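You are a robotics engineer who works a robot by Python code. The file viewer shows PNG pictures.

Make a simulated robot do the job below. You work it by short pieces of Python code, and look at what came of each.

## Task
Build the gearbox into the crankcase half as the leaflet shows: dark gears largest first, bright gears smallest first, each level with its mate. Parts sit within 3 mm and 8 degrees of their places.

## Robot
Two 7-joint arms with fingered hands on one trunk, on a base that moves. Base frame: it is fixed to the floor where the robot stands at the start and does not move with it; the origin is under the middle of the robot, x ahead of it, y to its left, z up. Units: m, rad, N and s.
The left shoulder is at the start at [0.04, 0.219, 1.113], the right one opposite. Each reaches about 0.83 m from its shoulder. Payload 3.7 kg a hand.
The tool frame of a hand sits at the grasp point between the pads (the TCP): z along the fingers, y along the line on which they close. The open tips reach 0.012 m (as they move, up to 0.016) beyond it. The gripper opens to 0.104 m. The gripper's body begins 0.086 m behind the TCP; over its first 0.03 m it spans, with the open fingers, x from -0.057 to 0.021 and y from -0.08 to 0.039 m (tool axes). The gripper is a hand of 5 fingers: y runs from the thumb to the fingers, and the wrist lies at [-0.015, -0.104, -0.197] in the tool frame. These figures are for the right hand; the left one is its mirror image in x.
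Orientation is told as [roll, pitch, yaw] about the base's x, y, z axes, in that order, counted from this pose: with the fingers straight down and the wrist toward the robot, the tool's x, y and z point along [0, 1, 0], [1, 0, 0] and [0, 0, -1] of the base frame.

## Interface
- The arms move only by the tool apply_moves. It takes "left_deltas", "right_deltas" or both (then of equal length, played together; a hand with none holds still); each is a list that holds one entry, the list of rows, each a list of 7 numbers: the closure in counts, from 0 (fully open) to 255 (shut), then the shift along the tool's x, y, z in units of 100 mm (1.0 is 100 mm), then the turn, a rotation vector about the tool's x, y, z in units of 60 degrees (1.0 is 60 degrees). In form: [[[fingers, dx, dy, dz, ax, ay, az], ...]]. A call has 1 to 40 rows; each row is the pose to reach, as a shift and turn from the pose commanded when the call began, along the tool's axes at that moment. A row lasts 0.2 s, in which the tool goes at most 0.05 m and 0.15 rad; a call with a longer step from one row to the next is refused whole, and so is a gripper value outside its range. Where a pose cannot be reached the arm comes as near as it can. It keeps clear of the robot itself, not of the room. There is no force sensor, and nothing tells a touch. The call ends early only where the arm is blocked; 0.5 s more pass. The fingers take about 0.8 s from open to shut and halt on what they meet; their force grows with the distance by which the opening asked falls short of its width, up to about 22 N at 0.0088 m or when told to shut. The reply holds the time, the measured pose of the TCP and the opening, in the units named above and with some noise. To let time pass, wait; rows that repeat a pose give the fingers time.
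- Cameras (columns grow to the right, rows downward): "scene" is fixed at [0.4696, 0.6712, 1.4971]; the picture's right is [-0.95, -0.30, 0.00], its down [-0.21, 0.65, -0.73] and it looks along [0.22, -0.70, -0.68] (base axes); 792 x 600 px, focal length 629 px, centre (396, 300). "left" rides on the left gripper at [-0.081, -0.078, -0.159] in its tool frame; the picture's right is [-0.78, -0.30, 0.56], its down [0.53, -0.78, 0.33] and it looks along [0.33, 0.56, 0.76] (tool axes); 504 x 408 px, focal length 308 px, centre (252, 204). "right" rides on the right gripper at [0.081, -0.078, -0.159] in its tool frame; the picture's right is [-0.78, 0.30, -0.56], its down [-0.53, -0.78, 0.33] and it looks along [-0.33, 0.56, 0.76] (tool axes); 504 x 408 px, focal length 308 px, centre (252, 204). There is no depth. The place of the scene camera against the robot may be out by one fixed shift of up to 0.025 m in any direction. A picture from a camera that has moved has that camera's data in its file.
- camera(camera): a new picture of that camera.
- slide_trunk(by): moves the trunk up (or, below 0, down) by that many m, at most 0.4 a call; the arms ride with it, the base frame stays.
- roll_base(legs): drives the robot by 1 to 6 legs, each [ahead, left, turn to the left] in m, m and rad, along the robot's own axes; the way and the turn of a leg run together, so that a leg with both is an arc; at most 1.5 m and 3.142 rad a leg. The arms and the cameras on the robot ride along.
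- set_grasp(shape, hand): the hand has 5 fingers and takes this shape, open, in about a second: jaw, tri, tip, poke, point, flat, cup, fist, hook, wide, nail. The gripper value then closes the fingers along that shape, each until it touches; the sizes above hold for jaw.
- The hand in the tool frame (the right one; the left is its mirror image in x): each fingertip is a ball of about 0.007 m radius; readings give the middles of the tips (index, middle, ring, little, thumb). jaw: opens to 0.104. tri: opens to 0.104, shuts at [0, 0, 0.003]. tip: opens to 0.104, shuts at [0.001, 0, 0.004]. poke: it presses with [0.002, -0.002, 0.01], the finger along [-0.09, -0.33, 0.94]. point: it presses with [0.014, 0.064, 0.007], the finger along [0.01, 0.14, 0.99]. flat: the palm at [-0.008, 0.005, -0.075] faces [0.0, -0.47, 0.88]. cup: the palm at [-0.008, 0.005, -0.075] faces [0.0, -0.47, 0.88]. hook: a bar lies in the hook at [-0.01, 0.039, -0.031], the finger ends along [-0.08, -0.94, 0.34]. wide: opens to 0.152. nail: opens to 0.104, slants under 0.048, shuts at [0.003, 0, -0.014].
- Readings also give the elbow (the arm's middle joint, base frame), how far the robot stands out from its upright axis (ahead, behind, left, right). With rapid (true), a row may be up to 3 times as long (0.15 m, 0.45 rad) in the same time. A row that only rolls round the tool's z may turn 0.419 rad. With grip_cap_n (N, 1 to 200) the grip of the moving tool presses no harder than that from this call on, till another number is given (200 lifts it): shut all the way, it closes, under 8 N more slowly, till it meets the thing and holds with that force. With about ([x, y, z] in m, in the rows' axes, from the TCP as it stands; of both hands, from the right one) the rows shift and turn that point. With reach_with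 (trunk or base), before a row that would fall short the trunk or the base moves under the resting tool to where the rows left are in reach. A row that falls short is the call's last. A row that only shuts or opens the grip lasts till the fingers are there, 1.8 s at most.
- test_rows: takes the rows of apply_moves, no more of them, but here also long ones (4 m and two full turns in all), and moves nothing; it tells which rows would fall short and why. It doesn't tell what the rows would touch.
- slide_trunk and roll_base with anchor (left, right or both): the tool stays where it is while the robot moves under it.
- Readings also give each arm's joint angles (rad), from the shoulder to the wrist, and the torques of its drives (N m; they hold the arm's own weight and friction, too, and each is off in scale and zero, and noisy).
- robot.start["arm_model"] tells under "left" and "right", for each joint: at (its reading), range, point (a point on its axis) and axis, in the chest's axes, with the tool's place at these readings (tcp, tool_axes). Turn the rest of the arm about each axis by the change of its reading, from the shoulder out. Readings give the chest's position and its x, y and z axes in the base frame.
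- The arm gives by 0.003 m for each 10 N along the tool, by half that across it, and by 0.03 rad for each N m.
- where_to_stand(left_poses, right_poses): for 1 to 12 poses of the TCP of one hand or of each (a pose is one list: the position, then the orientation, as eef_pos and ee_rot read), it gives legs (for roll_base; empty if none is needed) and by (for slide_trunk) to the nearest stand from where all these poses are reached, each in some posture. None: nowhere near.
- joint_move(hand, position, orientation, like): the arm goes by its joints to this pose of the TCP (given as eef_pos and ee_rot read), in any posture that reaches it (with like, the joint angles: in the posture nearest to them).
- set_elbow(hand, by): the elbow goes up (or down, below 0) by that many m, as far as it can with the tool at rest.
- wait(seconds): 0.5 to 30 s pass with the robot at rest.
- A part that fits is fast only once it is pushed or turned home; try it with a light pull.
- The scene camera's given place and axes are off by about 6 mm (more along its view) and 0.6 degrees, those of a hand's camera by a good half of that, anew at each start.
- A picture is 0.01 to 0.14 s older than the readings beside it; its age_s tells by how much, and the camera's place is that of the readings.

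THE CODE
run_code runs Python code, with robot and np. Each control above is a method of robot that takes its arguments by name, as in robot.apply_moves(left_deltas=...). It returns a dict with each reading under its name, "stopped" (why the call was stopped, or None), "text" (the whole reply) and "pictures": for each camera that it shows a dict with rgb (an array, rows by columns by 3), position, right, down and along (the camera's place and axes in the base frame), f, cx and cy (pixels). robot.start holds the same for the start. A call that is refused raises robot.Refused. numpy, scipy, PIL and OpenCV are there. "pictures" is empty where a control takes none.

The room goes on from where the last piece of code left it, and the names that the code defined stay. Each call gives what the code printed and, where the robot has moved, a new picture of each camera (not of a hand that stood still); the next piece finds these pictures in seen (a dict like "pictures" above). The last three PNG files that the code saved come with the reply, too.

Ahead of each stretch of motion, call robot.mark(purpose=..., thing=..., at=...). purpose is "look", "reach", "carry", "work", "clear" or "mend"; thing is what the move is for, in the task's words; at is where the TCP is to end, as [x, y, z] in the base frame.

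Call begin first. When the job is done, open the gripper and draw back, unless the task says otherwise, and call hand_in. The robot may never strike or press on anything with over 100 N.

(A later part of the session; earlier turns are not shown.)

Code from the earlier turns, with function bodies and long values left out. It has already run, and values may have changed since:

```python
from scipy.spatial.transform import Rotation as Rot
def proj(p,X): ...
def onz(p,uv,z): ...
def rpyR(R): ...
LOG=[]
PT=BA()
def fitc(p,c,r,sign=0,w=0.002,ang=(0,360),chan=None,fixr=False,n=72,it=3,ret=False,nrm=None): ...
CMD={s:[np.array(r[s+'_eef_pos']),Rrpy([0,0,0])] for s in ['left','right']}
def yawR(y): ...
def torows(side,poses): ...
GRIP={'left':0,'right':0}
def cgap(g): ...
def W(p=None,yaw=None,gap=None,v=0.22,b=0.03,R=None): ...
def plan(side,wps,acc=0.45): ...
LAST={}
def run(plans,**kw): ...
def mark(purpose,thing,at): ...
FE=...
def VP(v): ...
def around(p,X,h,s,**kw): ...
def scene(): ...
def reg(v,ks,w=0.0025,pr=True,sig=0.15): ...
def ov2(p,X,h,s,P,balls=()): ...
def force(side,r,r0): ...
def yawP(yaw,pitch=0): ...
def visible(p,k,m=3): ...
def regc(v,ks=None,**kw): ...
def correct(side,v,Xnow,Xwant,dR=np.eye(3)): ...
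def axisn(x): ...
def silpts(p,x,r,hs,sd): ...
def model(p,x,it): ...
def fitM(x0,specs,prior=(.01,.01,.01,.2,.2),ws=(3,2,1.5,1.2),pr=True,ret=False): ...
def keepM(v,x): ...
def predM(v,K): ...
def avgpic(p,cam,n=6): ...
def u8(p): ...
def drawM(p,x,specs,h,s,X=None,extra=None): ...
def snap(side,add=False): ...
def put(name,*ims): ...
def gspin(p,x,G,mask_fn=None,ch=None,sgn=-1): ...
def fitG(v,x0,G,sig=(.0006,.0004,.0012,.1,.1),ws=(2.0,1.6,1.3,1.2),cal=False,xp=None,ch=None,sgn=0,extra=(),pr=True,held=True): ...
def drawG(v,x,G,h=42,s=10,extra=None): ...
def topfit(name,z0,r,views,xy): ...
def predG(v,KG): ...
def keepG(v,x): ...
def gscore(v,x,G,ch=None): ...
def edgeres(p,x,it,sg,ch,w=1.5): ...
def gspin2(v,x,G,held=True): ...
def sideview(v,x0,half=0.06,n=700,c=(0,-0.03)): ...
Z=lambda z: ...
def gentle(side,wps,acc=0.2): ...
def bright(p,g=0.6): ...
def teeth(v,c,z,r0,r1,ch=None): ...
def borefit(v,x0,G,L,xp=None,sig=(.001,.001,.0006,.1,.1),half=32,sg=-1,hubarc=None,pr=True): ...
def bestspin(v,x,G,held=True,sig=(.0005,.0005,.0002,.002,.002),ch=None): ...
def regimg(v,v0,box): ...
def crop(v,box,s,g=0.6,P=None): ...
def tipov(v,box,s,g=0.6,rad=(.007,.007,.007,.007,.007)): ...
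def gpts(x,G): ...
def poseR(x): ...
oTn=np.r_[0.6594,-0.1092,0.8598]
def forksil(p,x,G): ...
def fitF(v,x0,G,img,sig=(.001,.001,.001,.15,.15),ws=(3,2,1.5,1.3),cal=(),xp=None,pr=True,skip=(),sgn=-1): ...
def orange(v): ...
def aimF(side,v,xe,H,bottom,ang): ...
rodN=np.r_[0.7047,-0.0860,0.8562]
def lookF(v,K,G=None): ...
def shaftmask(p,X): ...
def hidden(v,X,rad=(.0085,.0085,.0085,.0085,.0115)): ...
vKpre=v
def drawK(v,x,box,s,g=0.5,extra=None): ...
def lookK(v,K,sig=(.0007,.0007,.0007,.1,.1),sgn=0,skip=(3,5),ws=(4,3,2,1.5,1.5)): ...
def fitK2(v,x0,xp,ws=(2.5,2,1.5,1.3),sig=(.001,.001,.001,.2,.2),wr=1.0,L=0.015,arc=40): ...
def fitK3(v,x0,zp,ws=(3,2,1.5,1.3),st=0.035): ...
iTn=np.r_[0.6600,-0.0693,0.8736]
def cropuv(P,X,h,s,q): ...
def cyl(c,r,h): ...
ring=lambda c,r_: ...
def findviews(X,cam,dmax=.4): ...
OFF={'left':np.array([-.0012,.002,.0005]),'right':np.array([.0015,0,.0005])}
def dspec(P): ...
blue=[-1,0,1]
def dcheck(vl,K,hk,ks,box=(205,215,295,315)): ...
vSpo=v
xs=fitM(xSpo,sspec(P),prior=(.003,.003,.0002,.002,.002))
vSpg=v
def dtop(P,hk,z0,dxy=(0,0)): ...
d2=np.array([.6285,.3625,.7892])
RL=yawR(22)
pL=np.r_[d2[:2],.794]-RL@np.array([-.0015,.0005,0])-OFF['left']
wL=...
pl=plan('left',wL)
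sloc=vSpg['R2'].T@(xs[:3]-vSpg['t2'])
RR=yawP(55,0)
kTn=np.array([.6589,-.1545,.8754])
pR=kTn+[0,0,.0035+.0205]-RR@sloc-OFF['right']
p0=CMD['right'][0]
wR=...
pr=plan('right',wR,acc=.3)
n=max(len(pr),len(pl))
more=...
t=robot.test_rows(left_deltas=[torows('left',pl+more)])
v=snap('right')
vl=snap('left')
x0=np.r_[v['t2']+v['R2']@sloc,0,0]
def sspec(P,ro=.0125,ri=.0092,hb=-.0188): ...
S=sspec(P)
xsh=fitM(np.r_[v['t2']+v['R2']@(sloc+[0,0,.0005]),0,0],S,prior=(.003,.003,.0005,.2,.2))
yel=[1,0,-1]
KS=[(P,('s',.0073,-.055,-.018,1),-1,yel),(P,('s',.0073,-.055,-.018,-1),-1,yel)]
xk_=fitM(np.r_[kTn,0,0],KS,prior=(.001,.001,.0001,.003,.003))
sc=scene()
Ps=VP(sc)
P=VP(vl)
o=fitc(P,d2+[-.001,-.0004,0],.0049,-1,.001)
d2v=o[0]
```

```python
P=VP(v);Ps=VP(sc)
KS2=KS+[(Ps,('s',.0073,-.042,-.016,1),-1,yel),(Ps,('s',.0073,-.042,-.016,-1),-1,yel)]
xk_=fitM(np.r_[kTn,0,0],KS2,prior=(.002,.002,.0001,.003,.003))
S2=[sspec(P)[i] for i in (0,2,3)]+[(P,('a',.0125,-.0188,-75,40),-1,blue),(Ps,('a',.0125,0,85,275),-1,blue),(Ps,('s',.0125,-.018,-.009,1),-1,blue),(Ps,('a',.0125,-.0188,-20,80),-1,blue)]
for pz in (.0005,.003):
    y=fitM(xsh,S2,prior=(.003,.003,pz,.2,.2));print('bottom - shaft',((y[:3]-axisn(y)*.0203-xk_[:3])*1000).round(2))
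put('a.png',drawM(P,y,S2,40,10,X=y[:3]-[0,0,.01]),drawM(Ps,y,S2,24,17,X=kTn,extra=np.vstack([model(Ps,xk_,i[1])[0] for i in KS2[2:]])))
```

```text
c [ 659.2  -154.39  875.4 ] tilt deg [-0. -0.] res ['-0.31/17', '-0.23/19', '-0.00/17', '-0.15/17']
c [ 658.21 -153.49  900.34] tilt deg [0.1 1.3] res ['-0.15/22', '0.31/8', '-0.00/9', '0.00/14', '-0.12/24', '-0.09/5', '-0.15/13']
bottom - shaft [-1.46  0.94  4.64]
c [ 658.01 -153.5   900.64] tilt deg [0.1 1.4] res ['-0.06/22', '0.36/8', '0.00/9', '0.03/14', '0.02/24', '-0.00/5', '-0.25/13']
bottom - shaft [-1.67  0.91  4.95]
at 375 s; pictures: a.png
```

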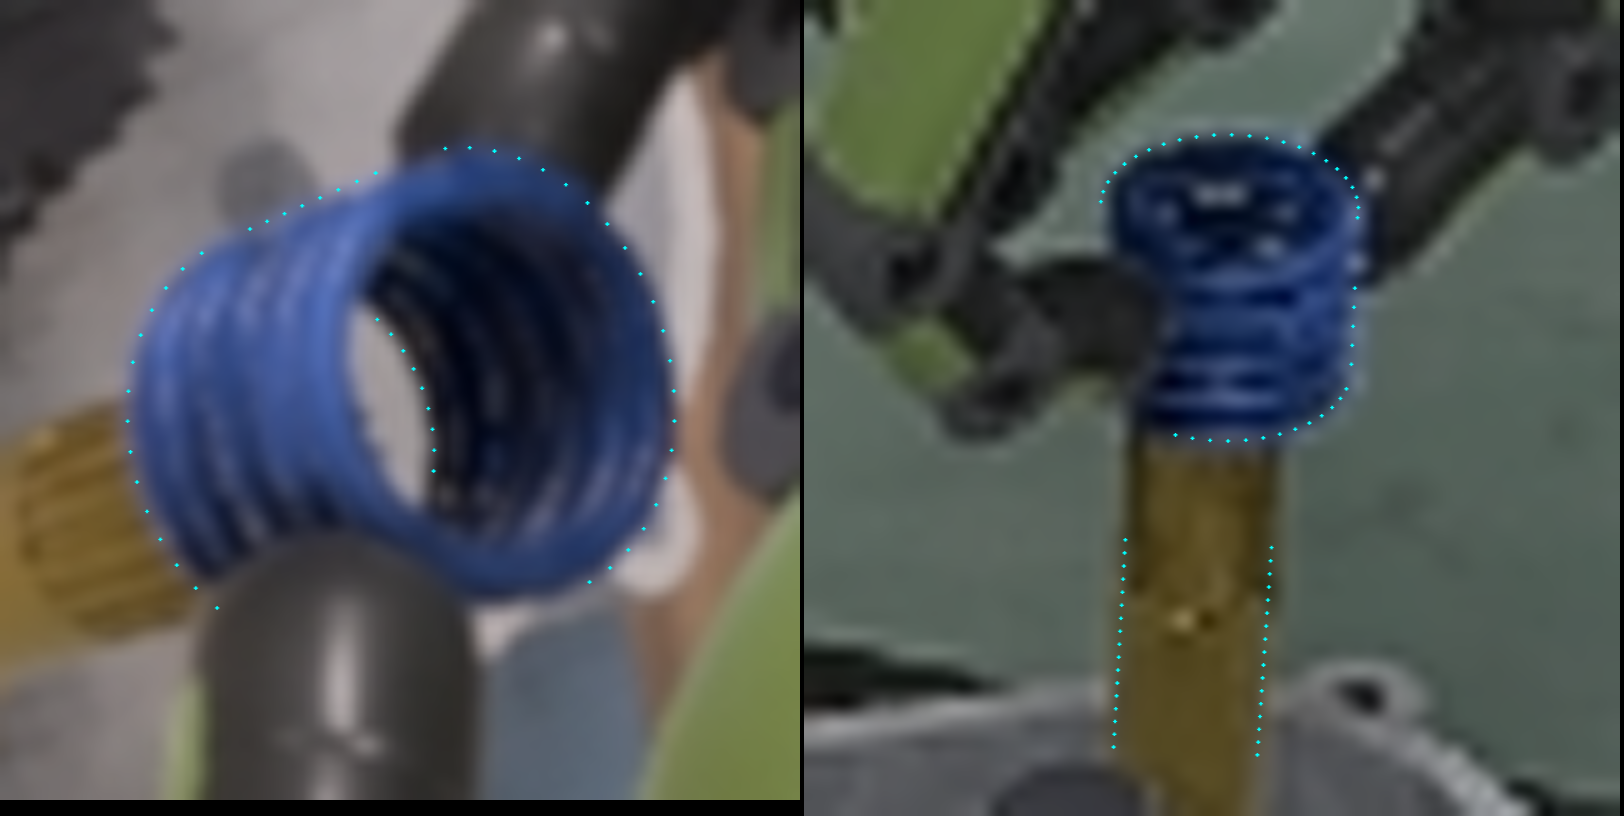

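```python
free=LAST['r'];KSP=keepM(v,y)
p0=CMD['right'][0];pA=p0+[.0013,-.001,-.0025];pB=pA+[0,0,-.0235]
pL,_=correct('left',vl,vl['t2']+vl['R2']@np.array([-.0016,.0003,0]),np.r_[d2v[:2],vl['t2'][2]]);pL[2]=.7672
print(pL*1000)
mark('carry','spring',pB)
pr=gentle('right',[W(pA,v=.006,b=.0005),W(pA+[0,0,-.007],v=.01,b=.001),W(pB,v=.025)],acc=.06)
pl=plan('left',[W([pL[0],pL[1],.785],v=.04,b=.004),W(pL,v=.03)],acc=.15)
r=run({'right':pr,'left':pl})
print('F',force('right',r,free).round(1))
v=snap('right');v['p']=avgpic(v['p'],'right');regc(v,['dnear','f','crank','c','e','d']);P=VP(v)
y=predM(v,KSP);print('bottom - shaft',((y[:3]-axisn(y)*.0203-kTn)*1000).round(2))
vl=snap('left');vl['p']=avgpic(vl['p'],'left');Pl=VP(vl)
o=fitc(Pl,np.r_[d2v[:2],vl['t2'][2]+.0215],.0049,-1,.0015);print(o,'dowel in tool',(vl['R2'].T@(o[0]-vl['t2'])*1000).round(2))
put('a.png',drawM(P,y,sspec(P),44,9,X=y[:3]-[0,0,.01],extra=ring(kTn,.0073)),crop(vl,(205,215,295,315),8,.6,np.array([o[0]-[0,0,h] for h in np.arange(0,.018,.002)])))
```

```text
[628.02705312 362.41693741 767.2       ]
right t 377.4 rows 10 pos [ 659.6 -158.8  852.5] err [ 0.  -0.4  1.4] rot [ 0.1  0.1 55.1] gap 0.018 q [ 1.66  0.83 -1.95  1.96  1.33 -0.63  0.28]
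   tips [[2.8, 15.4, -12.7], [-8.9, -2.9, -59.3], [-24.9, -3.8, -65.2], [-36.5, -5.5, -70.8], [2.3, -18.4, -13.9]]
left t 377.4 rows 10 pos [628.  364.2 769.1] err [-0.   1.8  1.9] rot [ 0.1  0.1 21.9] gap 0.0186 q [ 1.09  1.44 -1.62  1.99  0.56 -0.88  1.4 ]
   tips [[-3.4, 16.6, -12.6], [8.7, -4.2, -46.9], [25.5, -7.1, -54.9], [36.8, -8.1, -62.2], [-2.5, -16.8, -15.0]]
F [ 0.1  0.5 -0.7]
right tcp(cam) [ 660.66 -160.6   850.79] -cmd [ 1.06 -2.2  -0.27] rot [8.000e-02 4.000e-02 5.512e+01]
reg ['dnear', 'f', 'crank', 'c', 'e', 'd'] res px [ 0.05 -0.04  0.05  0.04  0.03  0.21  0.02 -0.04 -0.26 -0.04  0.05 -0.08] 
  tcp [ 661.3  -159.38  851.08] -cmd [ 1.7  -0.99  0.02] [9.000e-02 3.000e-02 5.518e+01]
bottom - shaft [ -0.45  -2.23 -21.86]
left tcp(cam) [626.8  362.81 769.1 ] -cmd [-1.23  0.39  1.9 ] rot [-2.000e-02  3.000e-01  2.196e+01]
(array([0.62722636, 0.3615537 , 0.79059802]), np.float64(0.004623406472048758), np.float64(0.14426472403817348)) dowel in tool [ -1.33  -0.19 -21.5 ]
at 377 s; pictures: scene, right, left, a.png
```

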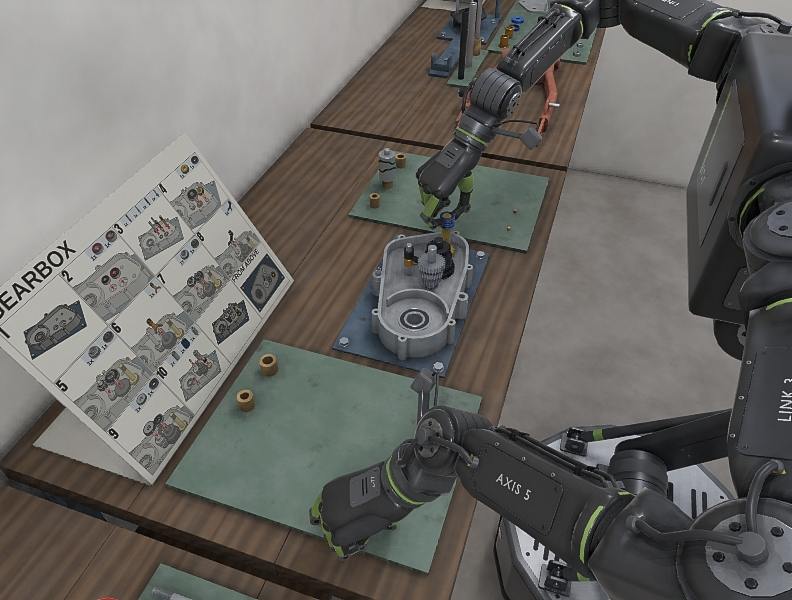

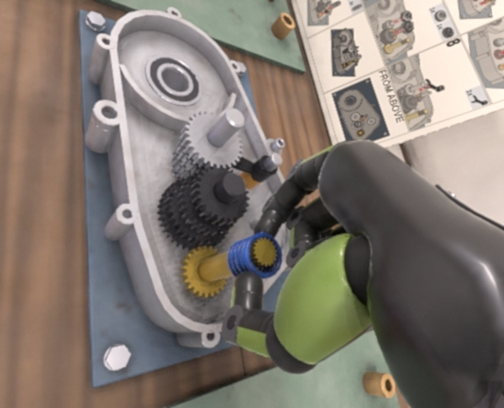

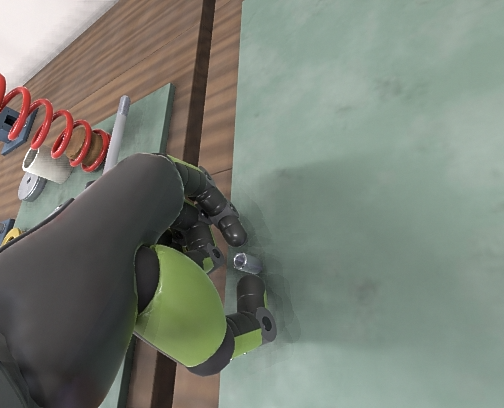

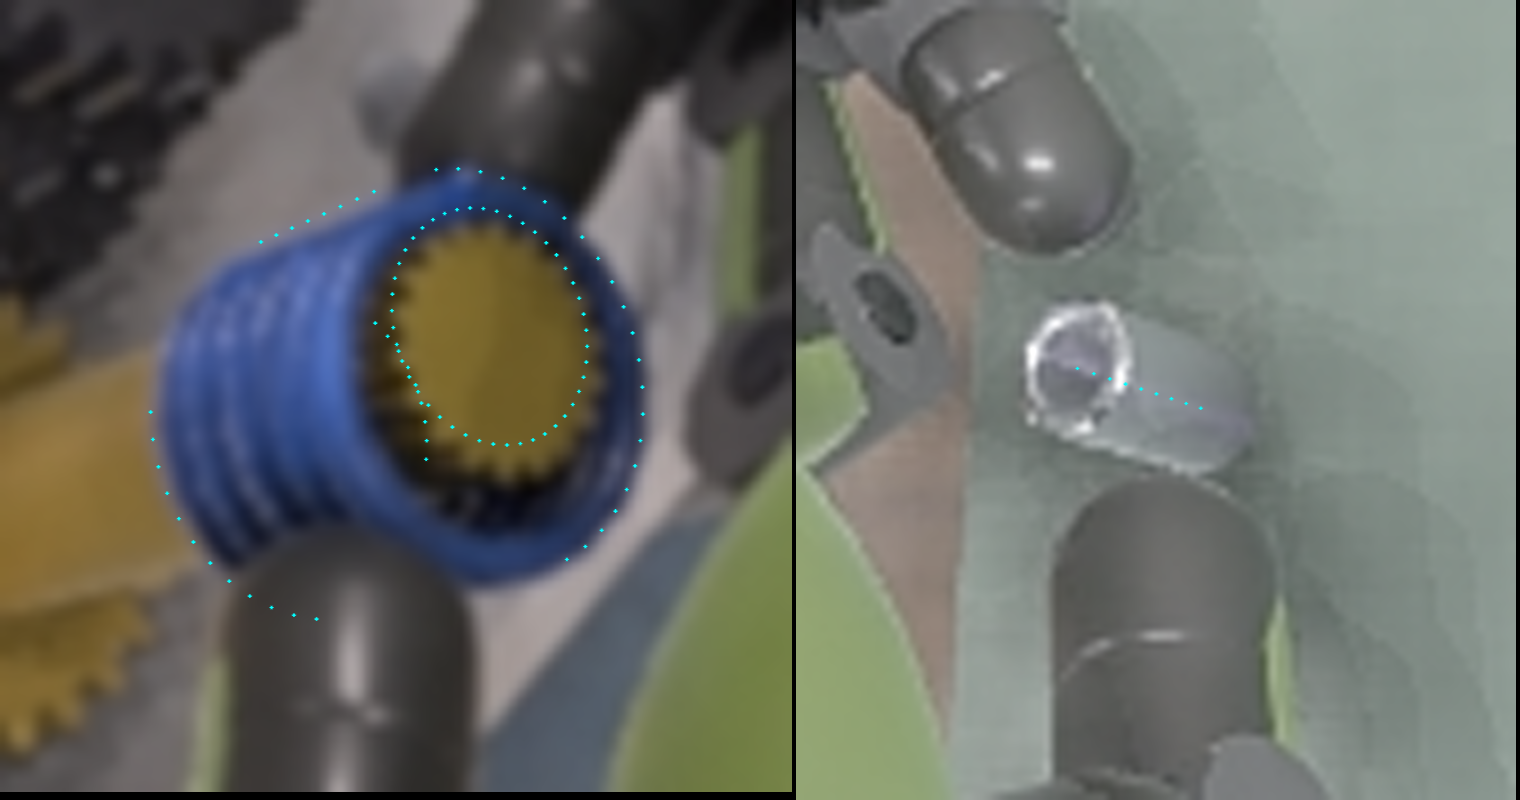

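```python
vd2o=vl
pR=CMD['right'][0]+[0,.0014,0];pL=CMD['left'][0]+[0,0,-.001]
mark('clear','spring',pR)
r=run({'right':[(pR,CMD['right'][1],255)]+[(pR,CMD['right'][1],cgap(.032))]*2,'left':[(pL,CMD['left'][1],GRIP['left'])]+[(pL,CMD['left'][1],255)]*2},grip_cap_n=5)
v=snap('right');v['p']=avgpic(v['p'],'right');regc(v,['dnear','f','crank','c','e','d']);P=VP(v)
vl=snap('left');vl['p']=avgpic(vl['p'],'left');Pl=VP(vl)
x0=np.r_[vl['t2']+vl['R2']@np.array([-.0018,-.0005,-.0213]),0,0]
xd=fitM(x0,dspec(Pl),prior=(.002,.002,.0005,.1,.1),ws=(2,1.5,1.2,1.2));print('top in tool',(vl['R2'].T@(xd[:3]-vl['t2'])*1000).round(2))
put('a.png',crop(v,(170,205,300,325),6,.7,ring(kTn,.0073)),drawM(Pl,xd,dspec(Pl),22,16,X=xd[:3]-[0,0,.008]))
```

```text
right t 379.1 rows 3 pos [ 659.8 -158.3  851.6] err [ 0.2 -1.3  0.5] rot [ 0.1  0.1 55.1] gap 0.0335 q [ 1.66  0.82 -1.95  1.96  1.33 -0.63  0.28]
   tips [[1.4, 24.1, -14.3], [-9.4, -4.2, -47.2], [-25.1, -6.4, -56.8], [-37.4, -8.7, -62.8], [0.5, -25.1, -15.5]]
left t 379.1 rows 3 pos [627.3 363.5 767.7] err [-0.7  1.1  1.5] rot [ 0.1  0.1 21.9] gap 0.0059 q [ 1.09  1.44 -1.62  1.99  0.56 -0.87  1.4 ]
   tips [[-3.7, 7.6, -14.6], [7.9, -4.2, -52.5], [25.3, -6.8, -61.1], [36.6, -8.3, -66.6], [-3.1, -11.4, -16.5]]
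right tcp(cam) [ 661.06 -158.12  851.57] -cmd [ 1.46 -1.12  0.51] rot [ 8.000e-02 -3.000e-02  5.515e+01]
reg ['dnear', 'f', 'crank', 'c', 'e', 'd'] res px [ 0.08 -0.01 -0.08  0.15  0.07  0.07 -0.02  0.04 -0.28 -0.16  0.13 -0.06] 
  tcp [ 661.28 -158.55  851.11] -cmd [ 1.68 -1.56  0.05] [ 0.11  0.08 55.19]
left tcp(cam) [627.4  364.45 766.4 ] -cmd [-0.63  2.03  0.2 ] rot [-0.11  0.21 21.92]
c [627.42 363.42 787.72] tilt deg [4.6 2.3] res ['-0.16/27', '0.01/33', '0.13/6', '-0.06/12']
top in tool [ -1.    -0.44 -21.32]
at 379 s; pictures: scene, right, left, a.png
```

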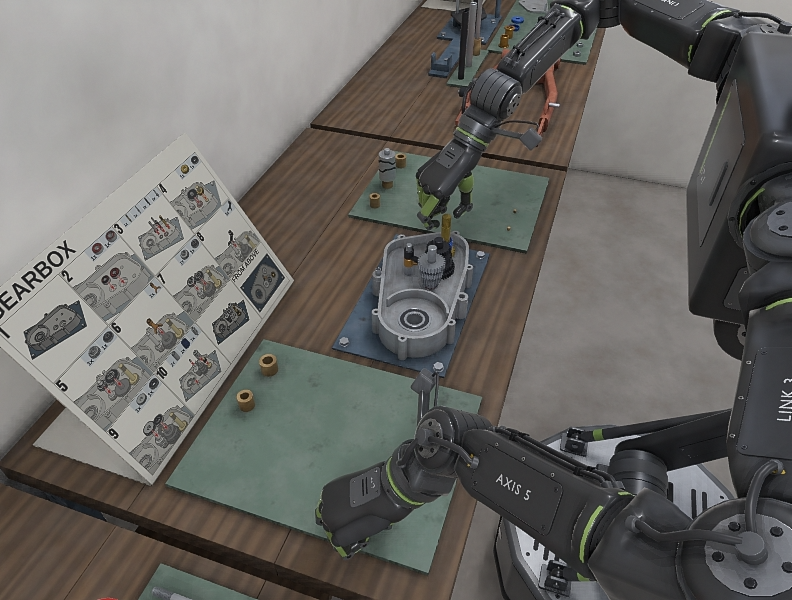

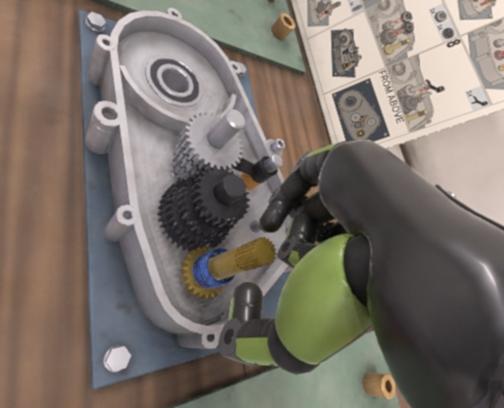

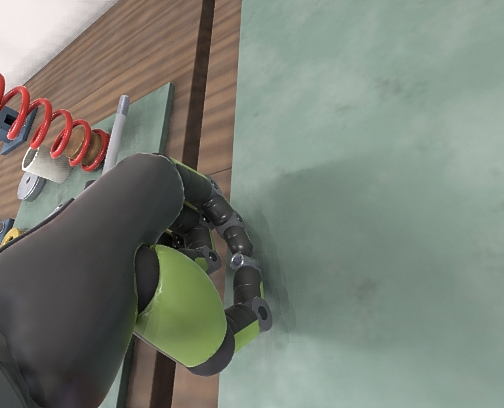

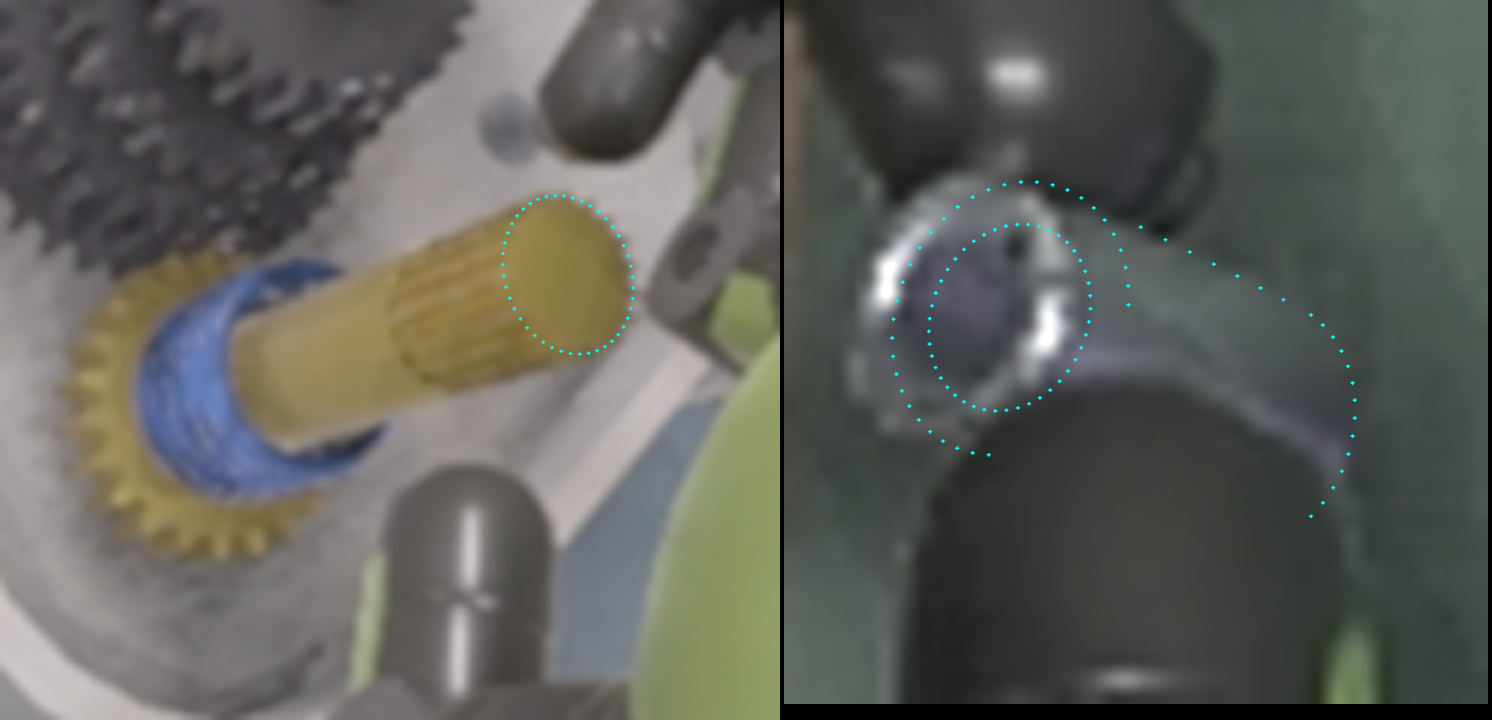

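```python
vSpdone=v;vd2g=vl
u0=proj(Pl,xd[:3]-[0,0,.008]).round()-22
utop=u0+np.array([962-784,303])/16
top=onz(Pl,utop,vl['t2'][2]+.0218);bot=xd[:3]-axisn(xd)*.018;n=top-bot;n/=np.linalg.norm(n)
x0=np.r_[top,-np.arcsin(n[1]),np.arcsin(n[0])]
xd=fitM(x0,dspec(Pl),prior=(.002,.002,.0005,.2,.2),ws=(1.5,1.2,1.2));print('top in tool',(vl['R2'].T@(xd[:3]-vl['t2'])*1000).round(2),'axis in tool',(vl['R2'].T@axisn(xd)).round(3))
Po=VP(vd2o);x1=np.r_[vd2o['t2']+vd2o['R2']@np.array([-.00133,-.00019,-.0215]),0,0]
x1=fitM(x1,dspec(Po),prior=(.002,.002,.0005,.2,.2),ws=(1.5,1.2,1.2));print('before: top in tool',(vd2o['R2'].T@(x1[:3]-vd2o['t2'])*1000).round(2))
put('a.png',crop(vd2o,(222,235,278,291),10,.7),crop(vl,(222,235,278,291),10,.7),drawM(Pl,xd,dspec(Pl),22,13,X=xd[:3]-[0,0,.008]))
```

```text
c [627.93 365.19 788.11] tilt deg [-3.2  4.7] res ['0.18/33', '0.12/43', '-0.08/6', '0.01/12']
top in tool [  0.45   0.69 -21.71] axis in tool [ 0.019  0.094 -0.995]
c [627.23 361.74 790.48] tilt deg [ 0.5 -1. ] res ['0.47/34', '-0.21/41', '0.09/6', '0.20/11']
before: top in tool [ -1.16  -0.11 -21.39]
at 379 s; pictures: a.png
```

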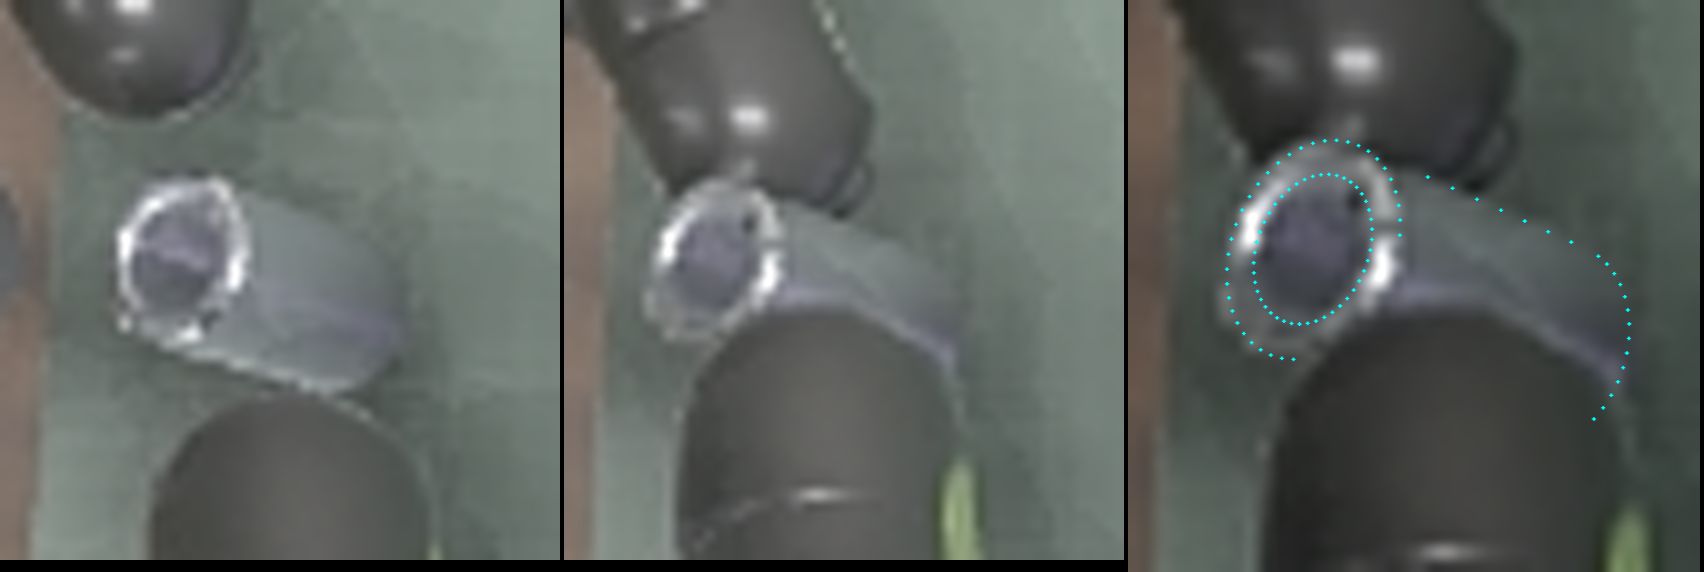

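```python
KDW=keepM(vl,xd);dloc=vl['R2'].T@(xd[:3]-vl['t2']);dax=vl['R2'].T@axisn(xd)
last=None
for r_ in LOG:
    k=(r_['right_shape'],round(r_['right_finger_gap']/.003))
    if k!=last and r_['right_shape']!='nail': print(r_['time_s'],r_['right_shape'],r_['right_finger_gap'],(np.array(r_['right_eef_pos'])*1000).round(0),np.round(np.array(r_['right_fingertips'])*1000).astype(int).tolist())
    last=k
dT=np.array(PT['drumtop'])
L=findviews(dT-[0,0,.03],'right',.33)
put('a.png',*[around(u8(bright(VP(globals()[n]),.8)),dT-[0,0,.035],75,4) for n in ['vD4','vD4g','vD4l']])
put('b.png',around(u8(bright(VP(sc),.7)),dT-[0,0,.04],30,14),around(u8(bright(VP(vSpo),.8)),dT-[0,0,.035],60,6))
```

```text
2.4 jaw 0.1037 [ 620. -326. 1089.] [[6, 58, 3], [-11, 59, 4], [-29, 58, 0], [-42, 57, -19], [0, -59, 2]]
11.0 jaw 0.0457 [ 701. -382.  785.] [[6, 29, 4], [-11, 30, 4], [-27, 31, 0], [-42, 34, -12], [1, -29, 3]]
12.3 jaw 0.0488 [ 700. -383.  782.] [[6, 32, 4], [-11, 30, 4], [-27, 31, 0], [-42, 34, -12], [0, -32, 4]]
15.0 jaw 0.0286 [ 702. -381.  785.] [[6, 19, 3], [-11, 23, 4], [-26, 18, 0], [-43, 20, -12], [2, -15, 1]]
17.3 jaw 0.0424 [ 700. -382.  778.] [[6, 29, 4], [-12, 28, 4], [-27, 29, 0], [-43, 31, -12], [0, -30, 3]]
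18.8 jaw 0.0326 [ 699. -384.  780.] [[6, 23, 4], [-11, 24, 3], [-26, 18, 0], [-43, 20, -12], [0, -22, 1]]
22.0 jaw 0.0279 [ 656. -106.  810.] [[6, 23, 4], [-11, 22, 4], [-27, 22, -1], [-42, 24, -12], [0, -23, 4]]
26.8 jaw 0.0299 [ 666. -114.  811.] [[6, 23, 4], [-11, 22, 4], [-27, 22, -1], [-42, 24, -12], [-1, -22, 2]]
27.9 jaw 0.0263 [ 671. -111.  812.] [[6, 23, 4], [-11, 22, 4], [-27, 22, -1], [-42, 24, -12], [-2, -24, 4]]
30.0 jaw 0.0489 [691. -94. 810.] [[7, 32, 4], [-12, 32, 4], [-27, 34, 0], [-42, 35, -12], [1, -33, 3]]
31.6 jaw 0.0504 [ 677. -101.  804.] [[7, 32, 4], [-12, 32, 4], [-27, 34, 0], [-42, 35, -12], [1, -33, 3]]
34.0 jaw 0.0437 [ 649. -109.  822.] [[6, 30, 4], [-11, 29, 4], [-27, 29, 0], [-44, 32, -12], [0, -29, 3]]
35.3 jaw 0.0359 [ 647. -110.  804.] [[5, 25, 4], [-11, 25, 4], [-27, 26, 0], [-44, 29, -12], [0, -24, 3]]
36.4 jaw 0.0286 [ 645. -111.  803.] [[6, 21, 4], [-11, 23, 4], [-27, 16, 0], [-43, 19, -12], [-1, -21, 3]]
37.3 jaw 0.0273 [ 656. -105.  806.] [[6, 21, 4], [-11, 23, 4], [-27, 16, 0], [-43, 19, -12], [1, -22, 4]]
41.2 jaw 0.0434 [ 656. -106.  803.] [[7, 28, 4], [-12, 27, 4], [-27, 31, 0], [-42, 32, -12], [0, -29, 4]]
43.8 jaw 0.0142 [ 660. -108.  807.] [[7, 8, 2], [-11, 9, 2], [-27, 14, 0], [-42, 15, -12], [0, -9, 1]]
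45.4 jaw 0.0284 [ 692. -111.  817.] [[6, 21, 4], [-11, 22, 4], [-27, 22, 0], [-43, 24, -12], [0, -22, 3]]
46.8 jaw 0.0297 [ 693. -105.  809.] [[6, 21, 4], [-11, 22, 4], [-27, 22, 0], [-43, 24, -12], [-2, -23, 3]]
49.2 jaw 0.0117 [ 669. -112.  811.] [[6, 13, 4], [-11, 13, 4], [-27, 13, 0], [-42, 15, -11], [0, -14, 3]]
51.2 jaw 0.0054 [ 671. -112.  804.] [[6, 8, 5], [-10, 10, 3], [-27, 5, 1], [-43, 7, -12], [0, -10, 2]]
54.3 jaw 0.0173 [ 675. -114.  804.] [[5, 15, 3], [-11, 15, 4], [-27, 16, 0], [-43, 18, -12], [-1, -18, 4]]
57.8 jaw 0.0407 [ 665. -118.  820.] [[7, 27, 3], [-11, 28, 3], [-27, 28, -1], [-43, 30, -12], [-2, -28, 3]]
62.1 jaw 0.0294 [ 656. -119.  809.] [[5, 22, 4], [-11, 22, 5], [-27, 21, 1], [-43, 23, -12], [0, -22, 2]]
73.4 jaw 0.059 [ 659. -108.  834.] [[6, 37, 4], [-11, 36, 4], [-27, 37, 0], [-43, 39, -12], [0, -38, 3]]
115.1 jaw 0.0312 [ 833. -446.  857.] [[6, 22, 4], [-12, 22, 4], [-28, 23, 0], [-42, 26, -11], [1, -25, 3]]
116.8 jaw 0.0062 [ 833. -445.  859.] [[6, 8, 4], [-11, 12, 6], [-27, 4, 0], [-43, 6, -12], [0, -12, 3]]
126.8 jaw 0.0316 [ 660. -151.  902.] [[6, 22, 4], [-11, 23, 4], [-26, 23, 0], [-43, 24, -12], [-1, -23, 3]]
130.7 jaw 0.0182 [ 835. -285.  841.] [[6, 17, 4], [-10, 17, 4], [-27, 18, 0], [-43, 20, -12], [0, -18, 3]]
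132.4 jaw 0.0003 [ 835. -285.  842.] [[6, 6, 4], [-11, 9, 5], [-27, 3, 1], [-43, 5, -12], [1, -10, 2]]
142.3 jaw 0.0265 [704. -84. 890.] [[7, 20, 4], [-11, 20, 4], [-27, 20, 1], [-43, 22, -13], [0, -20, 3]]
145.5 jaw 0.0754 [ 685. -396.  866.] [[7, 46, 4], [-11, 45, 4], [-28, 45, 0], [-42, 45, -13], [0, -46, 4]]
190.0 jaw 0.0662 [ 633. -331.  806.] [[6, 40, 4], [-11, 41, 4], [-27, 40, 0], [-42, 41, -12], [0, -42, 3]]
192.4 jaw 0.0472 [ 632. -332.  780.] [[6, 30, 4], [-11, 31, 4], [-27, 25, 0], [-42, 27, -12], [0, -32, 3]]
196.2 jaw 0.0 [ 657. -107.  889.] [[8, 5, 4], [-11, 5, 3], [-27, 4, 0], [-43, 5, -12], [1, -4, 3]]
199.0 jaw 0.0606 [ 636. -334.  806.] [[6, 37, 4], [-12, 38, 4], [-27, 38, 0], [-42, 39, -12], [-1, -38, 3]]
vR2 [ 625. -305. 1008.] [261. 121.] dist 0.285 reg
vR3 [ 629. -303.  943.] [313.  78.] dist 0.245 reg
vG [ 622. -307.  936.] [313.  73.] dist 0.246 reg
vprev [ 873. -223.  924.] [291. 105.] dist 0.175 reg
vg [ 875. -221.  950.] [265. 131.] dist 0.192 reg
vK [ 756. -366. 1062.] [101. 225.] dist 0.249 
vK3 [ 759. -366. 1016.] [112. 208.] dist 0.205 
vr [ 764. -206. 1041.] [281. 324.] dist 0.275 
vD1a [ 569. -240.  962.] [323.  68.] dist 0.323 reg
vD1g [ 529. -323.  924.] [473. 207.] dist 0.324 reg
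vb [ 748. -269. 1006.] [195. 179.] dist 0.221 reg
vD3 [ 629. -321.  955.] [402. 330.] dist 0.247 reg
vR [ 748. -268.  918.] [273. 107.] dist 0.158 reg
vD3g [ 628. -317.  917.] [467. 330.] dist 0.232 reg
vD3l [ 628. -317.  945.] [421. 332.] dist 0.244 
vD4 [ 748. -269. 1006.] [195. 179.] dist 0.221 reg
vD4g [ 753. -269.  920.] [269. 108.] dist 0.156 reg
vD4l [ 750. -270.  944.] [242. 137.] dist 0.173
at 379 s; pictures: a.png, b.png
```

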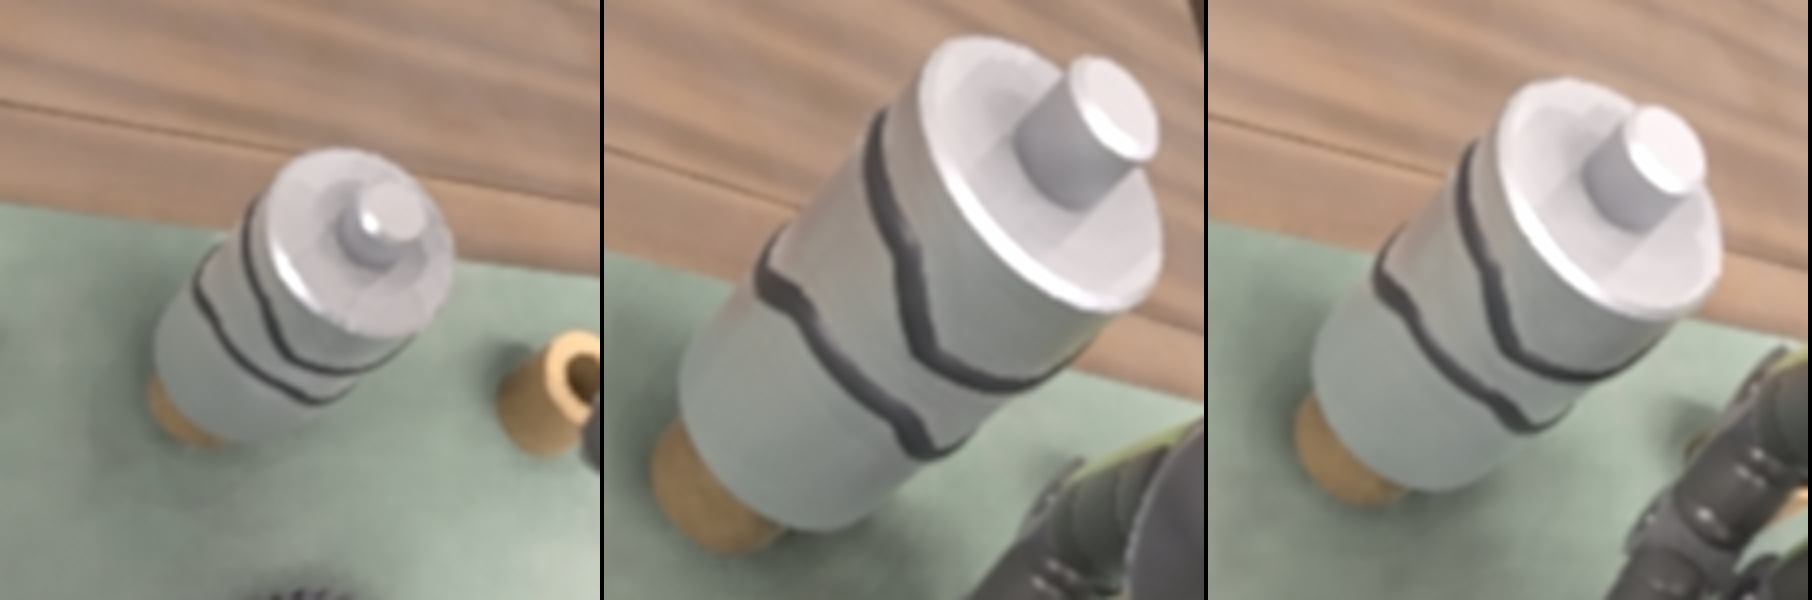

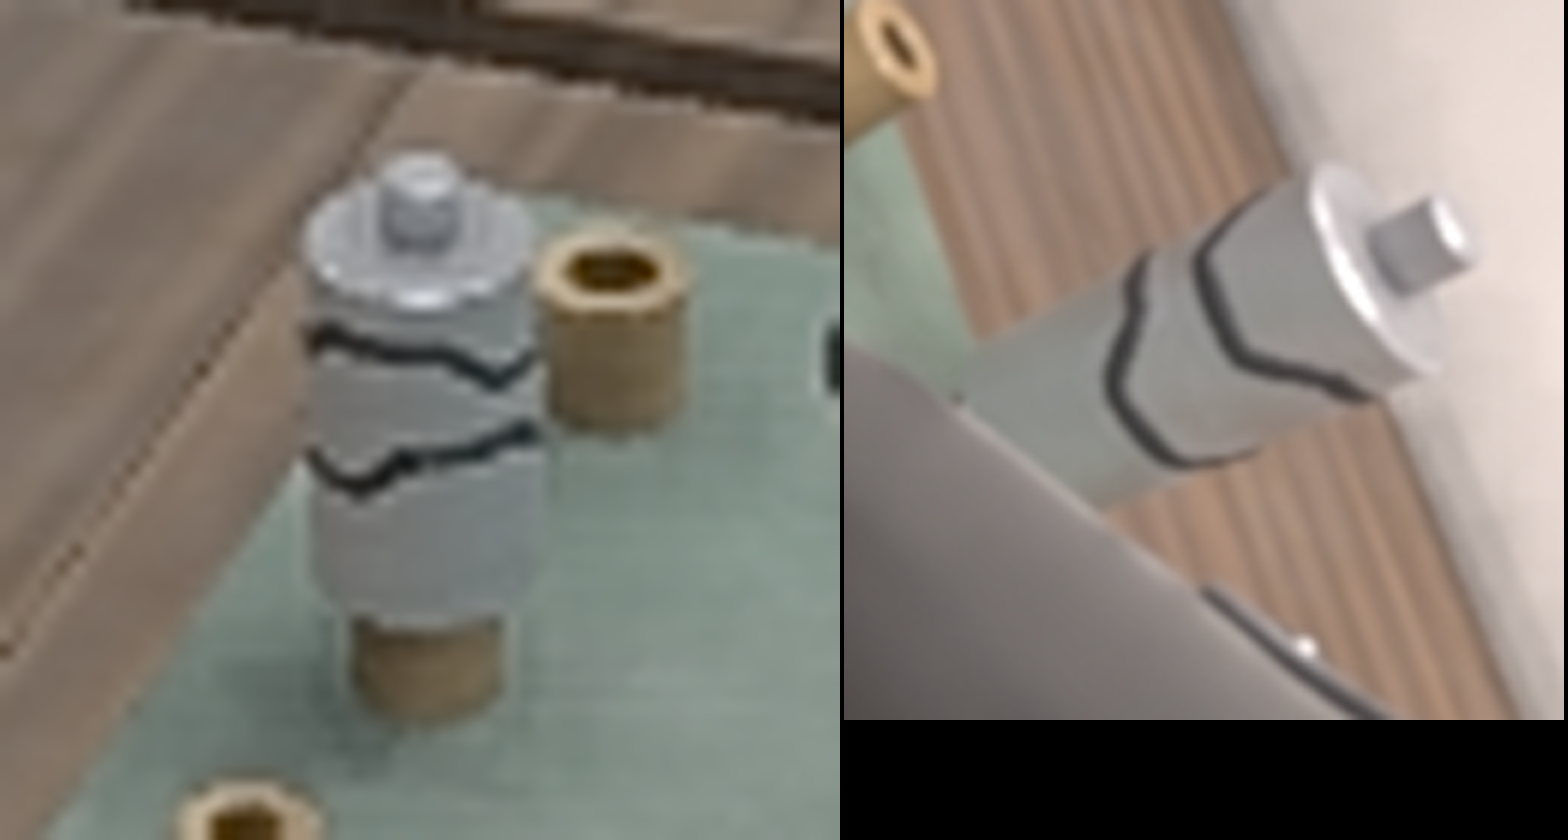

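```python
def upright(Rw,ax):
    n=Rw@ax;k=np.cross(n,[0,0,1.]);return Rot.from_rotvec(k/np.linalg.norm(k)*np.arccos(n[2])).as_matrix()@Rw
RL=upright(yawR(22),dax);print(np.degrees(rpyR(RL)))
pL=np.array(PT['dnear'])+[0,0,.0045+.018]-RL@dloc-OFF['left']
p0=CMD['left'][0]
wL=[W(p0+[0,0,.016],v=.04,b=.004),W([p0[0]-.002,p0[1]-.02,.834],v=.15,b=.03),W([pL[0],pL[1]+.004,.836],R=RL,b=.018),W(pL,v=.05)]
pl=plan('left',wL,acc=.3)
RR=yawR(60);p0=CMD['right'][0]
pR=np.r_[dT[:2],.878]-RR@np.array([-.003,.0008,0])-OFF['right']
wR=[W([p0[0],p0[1],.888],v=.12,b=.012),W([pR[0]-.03,pR[1]+.03,.89],R=RR,b=.03),W(pR,v=.12)]
pr=plan('right',wR)
n=max(len(pr),len(pl));print(pR,len(pr),len(pl),[round(float(np.linalg.norm(pr[min(i,len(pr)-1)][0]-pl[min(i,len(pl)-1)][0])),2) for i in range(n)])
t=robot.test_rows(right_deltas=[torows('right',pr+[pr[-1]]*(n-len(pr)))],left_deltas=[torows('left',pl+[pl[-1]]*(n-len(pl)))]);print(t['text'][:600])
more=[(np.r_[pR[:2],.835],RR,200),(np.r_[pR[:2],.91],RR,200),(np.array([.718,-.12,.9]),RR,200),(np.array([.718,-.12,.835]),RR,200)]
t2=robot.test_rows(right_deltas=[torows('right',pr+more)]);print(t2['text'][:600])
if t['text'].startswith('every row') and t2['text'].startswith('every row'):
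    mark('carry','dowel',pL)
    r=run({'right':pr,'left':pl})
    vl=snap('left');vl['p']=avgpic(vl['p'],'left')
    v=snap('right');v['p']=avgpic(v['p'],'right')
    print([k for k in ['a','b','c','d','e','f','drum','dfar','crank'] if visible(VP(vl),k)])
    y=predM(vl,KDW)
    put('a.png',drawM(VP(vl),y,dspec(VP(vl)),26,16,X=y[:3]-[0,0,.012],extra=ring(PT['dnear'],.0053)))
```

```text
[ 1.11292439 -5.3758798  21.94774896]
[ 0.8310015  -0.36238066  0.8775    ] 10 16 [0.53, 0.53, 0.55, 0.57, 0.58, 0.57, 0.57, 0.57, 0.55, 0.52, 0.49, 0.45, 0.42, 0.4, 0.4, 0.4]
every row is in reach
left fingertips at the last pose, as now bent (base frame): [[0.61, -0.04, 0.827], [0.591, -0.035, 0.865], [0.581, -0.021, 0.873], [0.576, -0.012, 0.879], [0.591, -0.046, 0.827]]
right fingertips at the last pose, as now bent (base frame): [[0.841, -0.34, 0.892], [0.837, -0.37, 0.925], [0.849, -0.38, 0.935], [0.859, -0.388, 0.941], [0.817, -0.383, 0.893]]
every row is in reach
right fingertips at the last pose, as now bent (base frame): [[0.728, -0.098, 0.849], [0.723, -0.128, 0.882], [0.736, -0.138, 0.892], [0.746, -0.145, 0.898], [0.704, -0.141, 0.85]]
right t 383.5 rows 16 pos [ 832.  -363.   878.2] err [ 1.  -0.6  0.7] rot [ 0.2 -0.2 59.9] gap 0.0335 q [ 1.52  0.72 -1.66  0.83  2.2  -1.1  -1.11]
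   tips [[1.4, 24.1, -14.3], [-9.4, -4.2, -47.2], [-25.4, -6.6, -56.7], [-35.8, -7.6, -61.9], [0.5, -25.1, -15.5]]
left t 383.5 rows 16 pos [604.2 -39.7 812.2] err [ 1.4 -0.2  0.8] rot [ 1.3 -5.6 21.8] gap 0.0054 q [ 1.37  0.2  -1.83  2.04  0.69 -1.89  2.22]
   tips [[-3.7, 7.6, -14.6], [7.7, -1.8, -56.5], [25.1, -5.0, -64.0], [36.0, -6.3, -69.5], [-2.8, -11.3, -14.4]]
left tcp(cam) [603.52 -39.46 812.19] -cmd [0.69 0.09 0.79] rot [ 1.1  -5.53 21.95]
right tcp(cam) [ 831.86 -364.64  877.54] -cmd [ 0.86 -2.26  0.04] rot [1.30e-01 1.00e-02 5.98e+01]
['a', 'c', 'd', 'e', 'f', 'drum', 'dfar', 'crank']
at 384 s; pictures: scene, right, left, a.png
```

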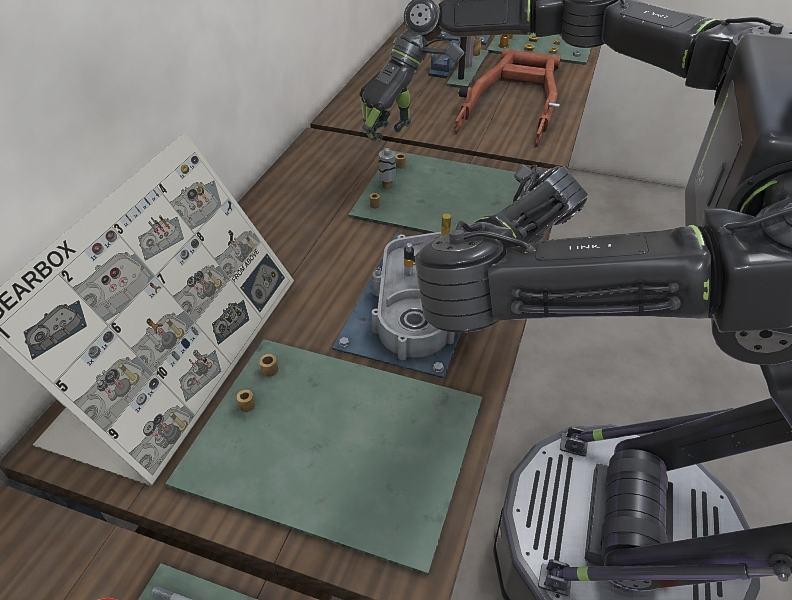

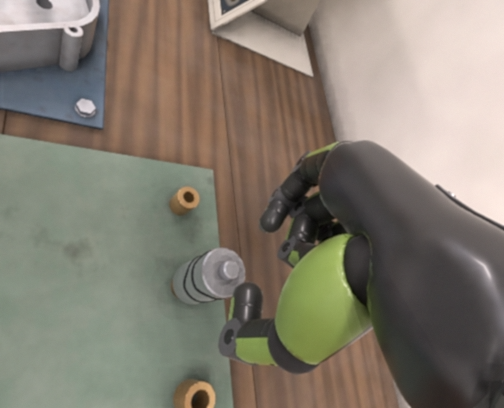

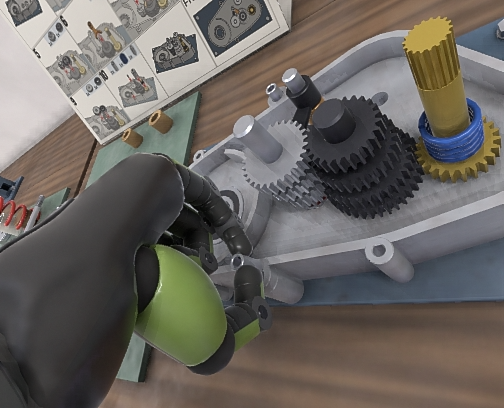

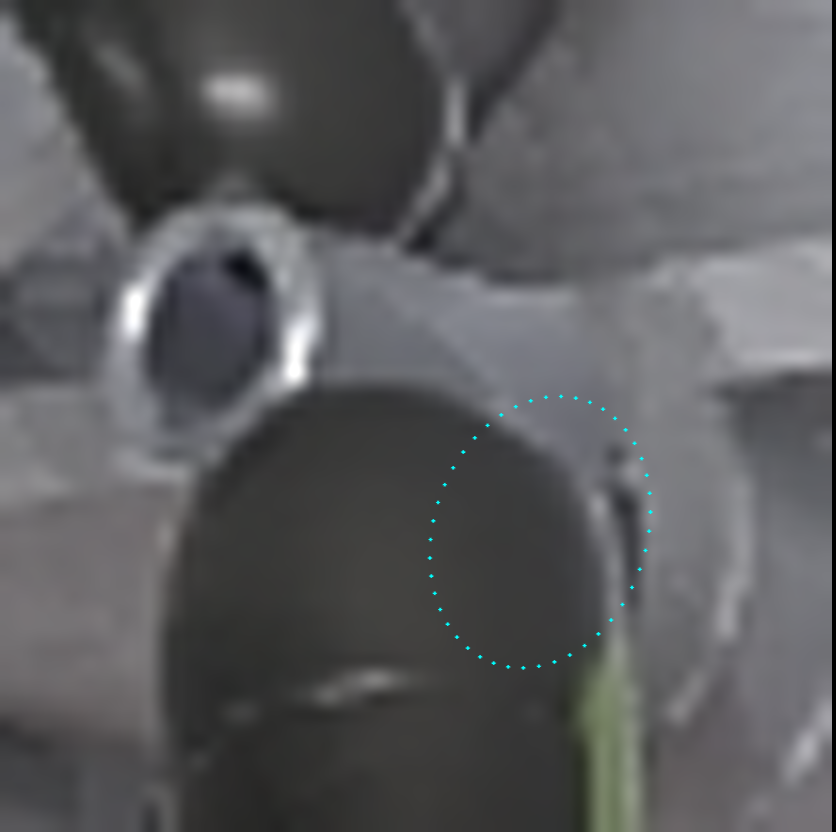

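```python
vd2c=vl;vDrh=v
print(FE)
reg(vl,['c','kT','oT','iT','rodT'] if all(k in FE for k in ['kT','oT','iT','rodT']) else ['c'])
P=VP(vl)
y=predM(vl,KDW);S=dspec(P)[:3]
print('pred',(y[:3]*1000).round(2),np.degrees(y[3:]).round(1),'bottom-hole',((y[:3]-axisn(y)*.018-PT['dnear'])*1000).round(2))
im=u8(bright(P,.8))
put('a.png',ov2(im,y[:3]-[0,0,.012],28,15,np.vstack([model(P,y,i[1])[0] for i in dspec(P)]+[ring(PT['dnear'],.0053),ring(PT['dnear'],.009)])),around(im,y[:3]-[0,0,.012],28,15))
put('b.png',crop(vl,(220,0,504,300),4,.8,np.vstack([ring(PT['c'],.0033),ring(kTn,.0073),ring(oTn,.0078),ring(iTn,.0063),ring(rodN,.0045),ring(PT['dow1top'],.0049),ring(PT['drum'],.0058)])))
```

```text
{'sin': (0.014, 1, None), 'sout': (0.0175, 1, None), 'rod': (0.0048, 1, None), 'drum': (0.0058, 1, None), 'kick': (0.0066, 1, None), 'dnear': (0.005, 1, None), 'dfar': (0.005, 1, None), 'b_small': (0.0112, -1, [1, -0.5, -0.5]), 'b_big': (0.0145, -1, [1, -0.5, -0.5]), 'B4': (0.0067, 1, None), 'Y': (0.0078, 1, None), 'D1': (0.008, 0, None), 'D4': (0.008, 1, None), 'D3': (0.008, 1, None), 'D2': (0.008, 1, None), 'B3': (0.0067, 1, None), 'B2': (0.0067, 1, None), 'a': (0.003, 1, None), 'b': (0.003, 1, None), 'c': (0.003, 1, None), 'd': (0.003, 1, None), 'e': (0.003, 1, None), 'f': (0.003, 1, None), 'crank': (0.0229, 1, None), 'ofork': (0.0048, 1, None), 'dfork': (0.0048, 1, None), 'binR': (0.01125, -1, [1, -0.5, -0.5]), 'boutR': (0.01455, -1, [1, -0.5, -0.5]), 'NR': (0.0074, -1, None), 'FR': (0.0074, -1, None), 'peg': (0.0035, -1, [1, 0, -1]), 'dow1': (0.0035, 1, None)}
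reg ['c'] res px [ 0.   -0.02] 
  tcp [604.61 -39.66 812.53] -cmd [ 1.78 -0.11  1.13] [ 1.06 -5.6  21.93]
pred [603.26 -40.16 834.21] [ 0.  -0.2] bottom-hole [ 2.96 -2.13  5.12]
at 384 s; pictures: a.png, b.png
```

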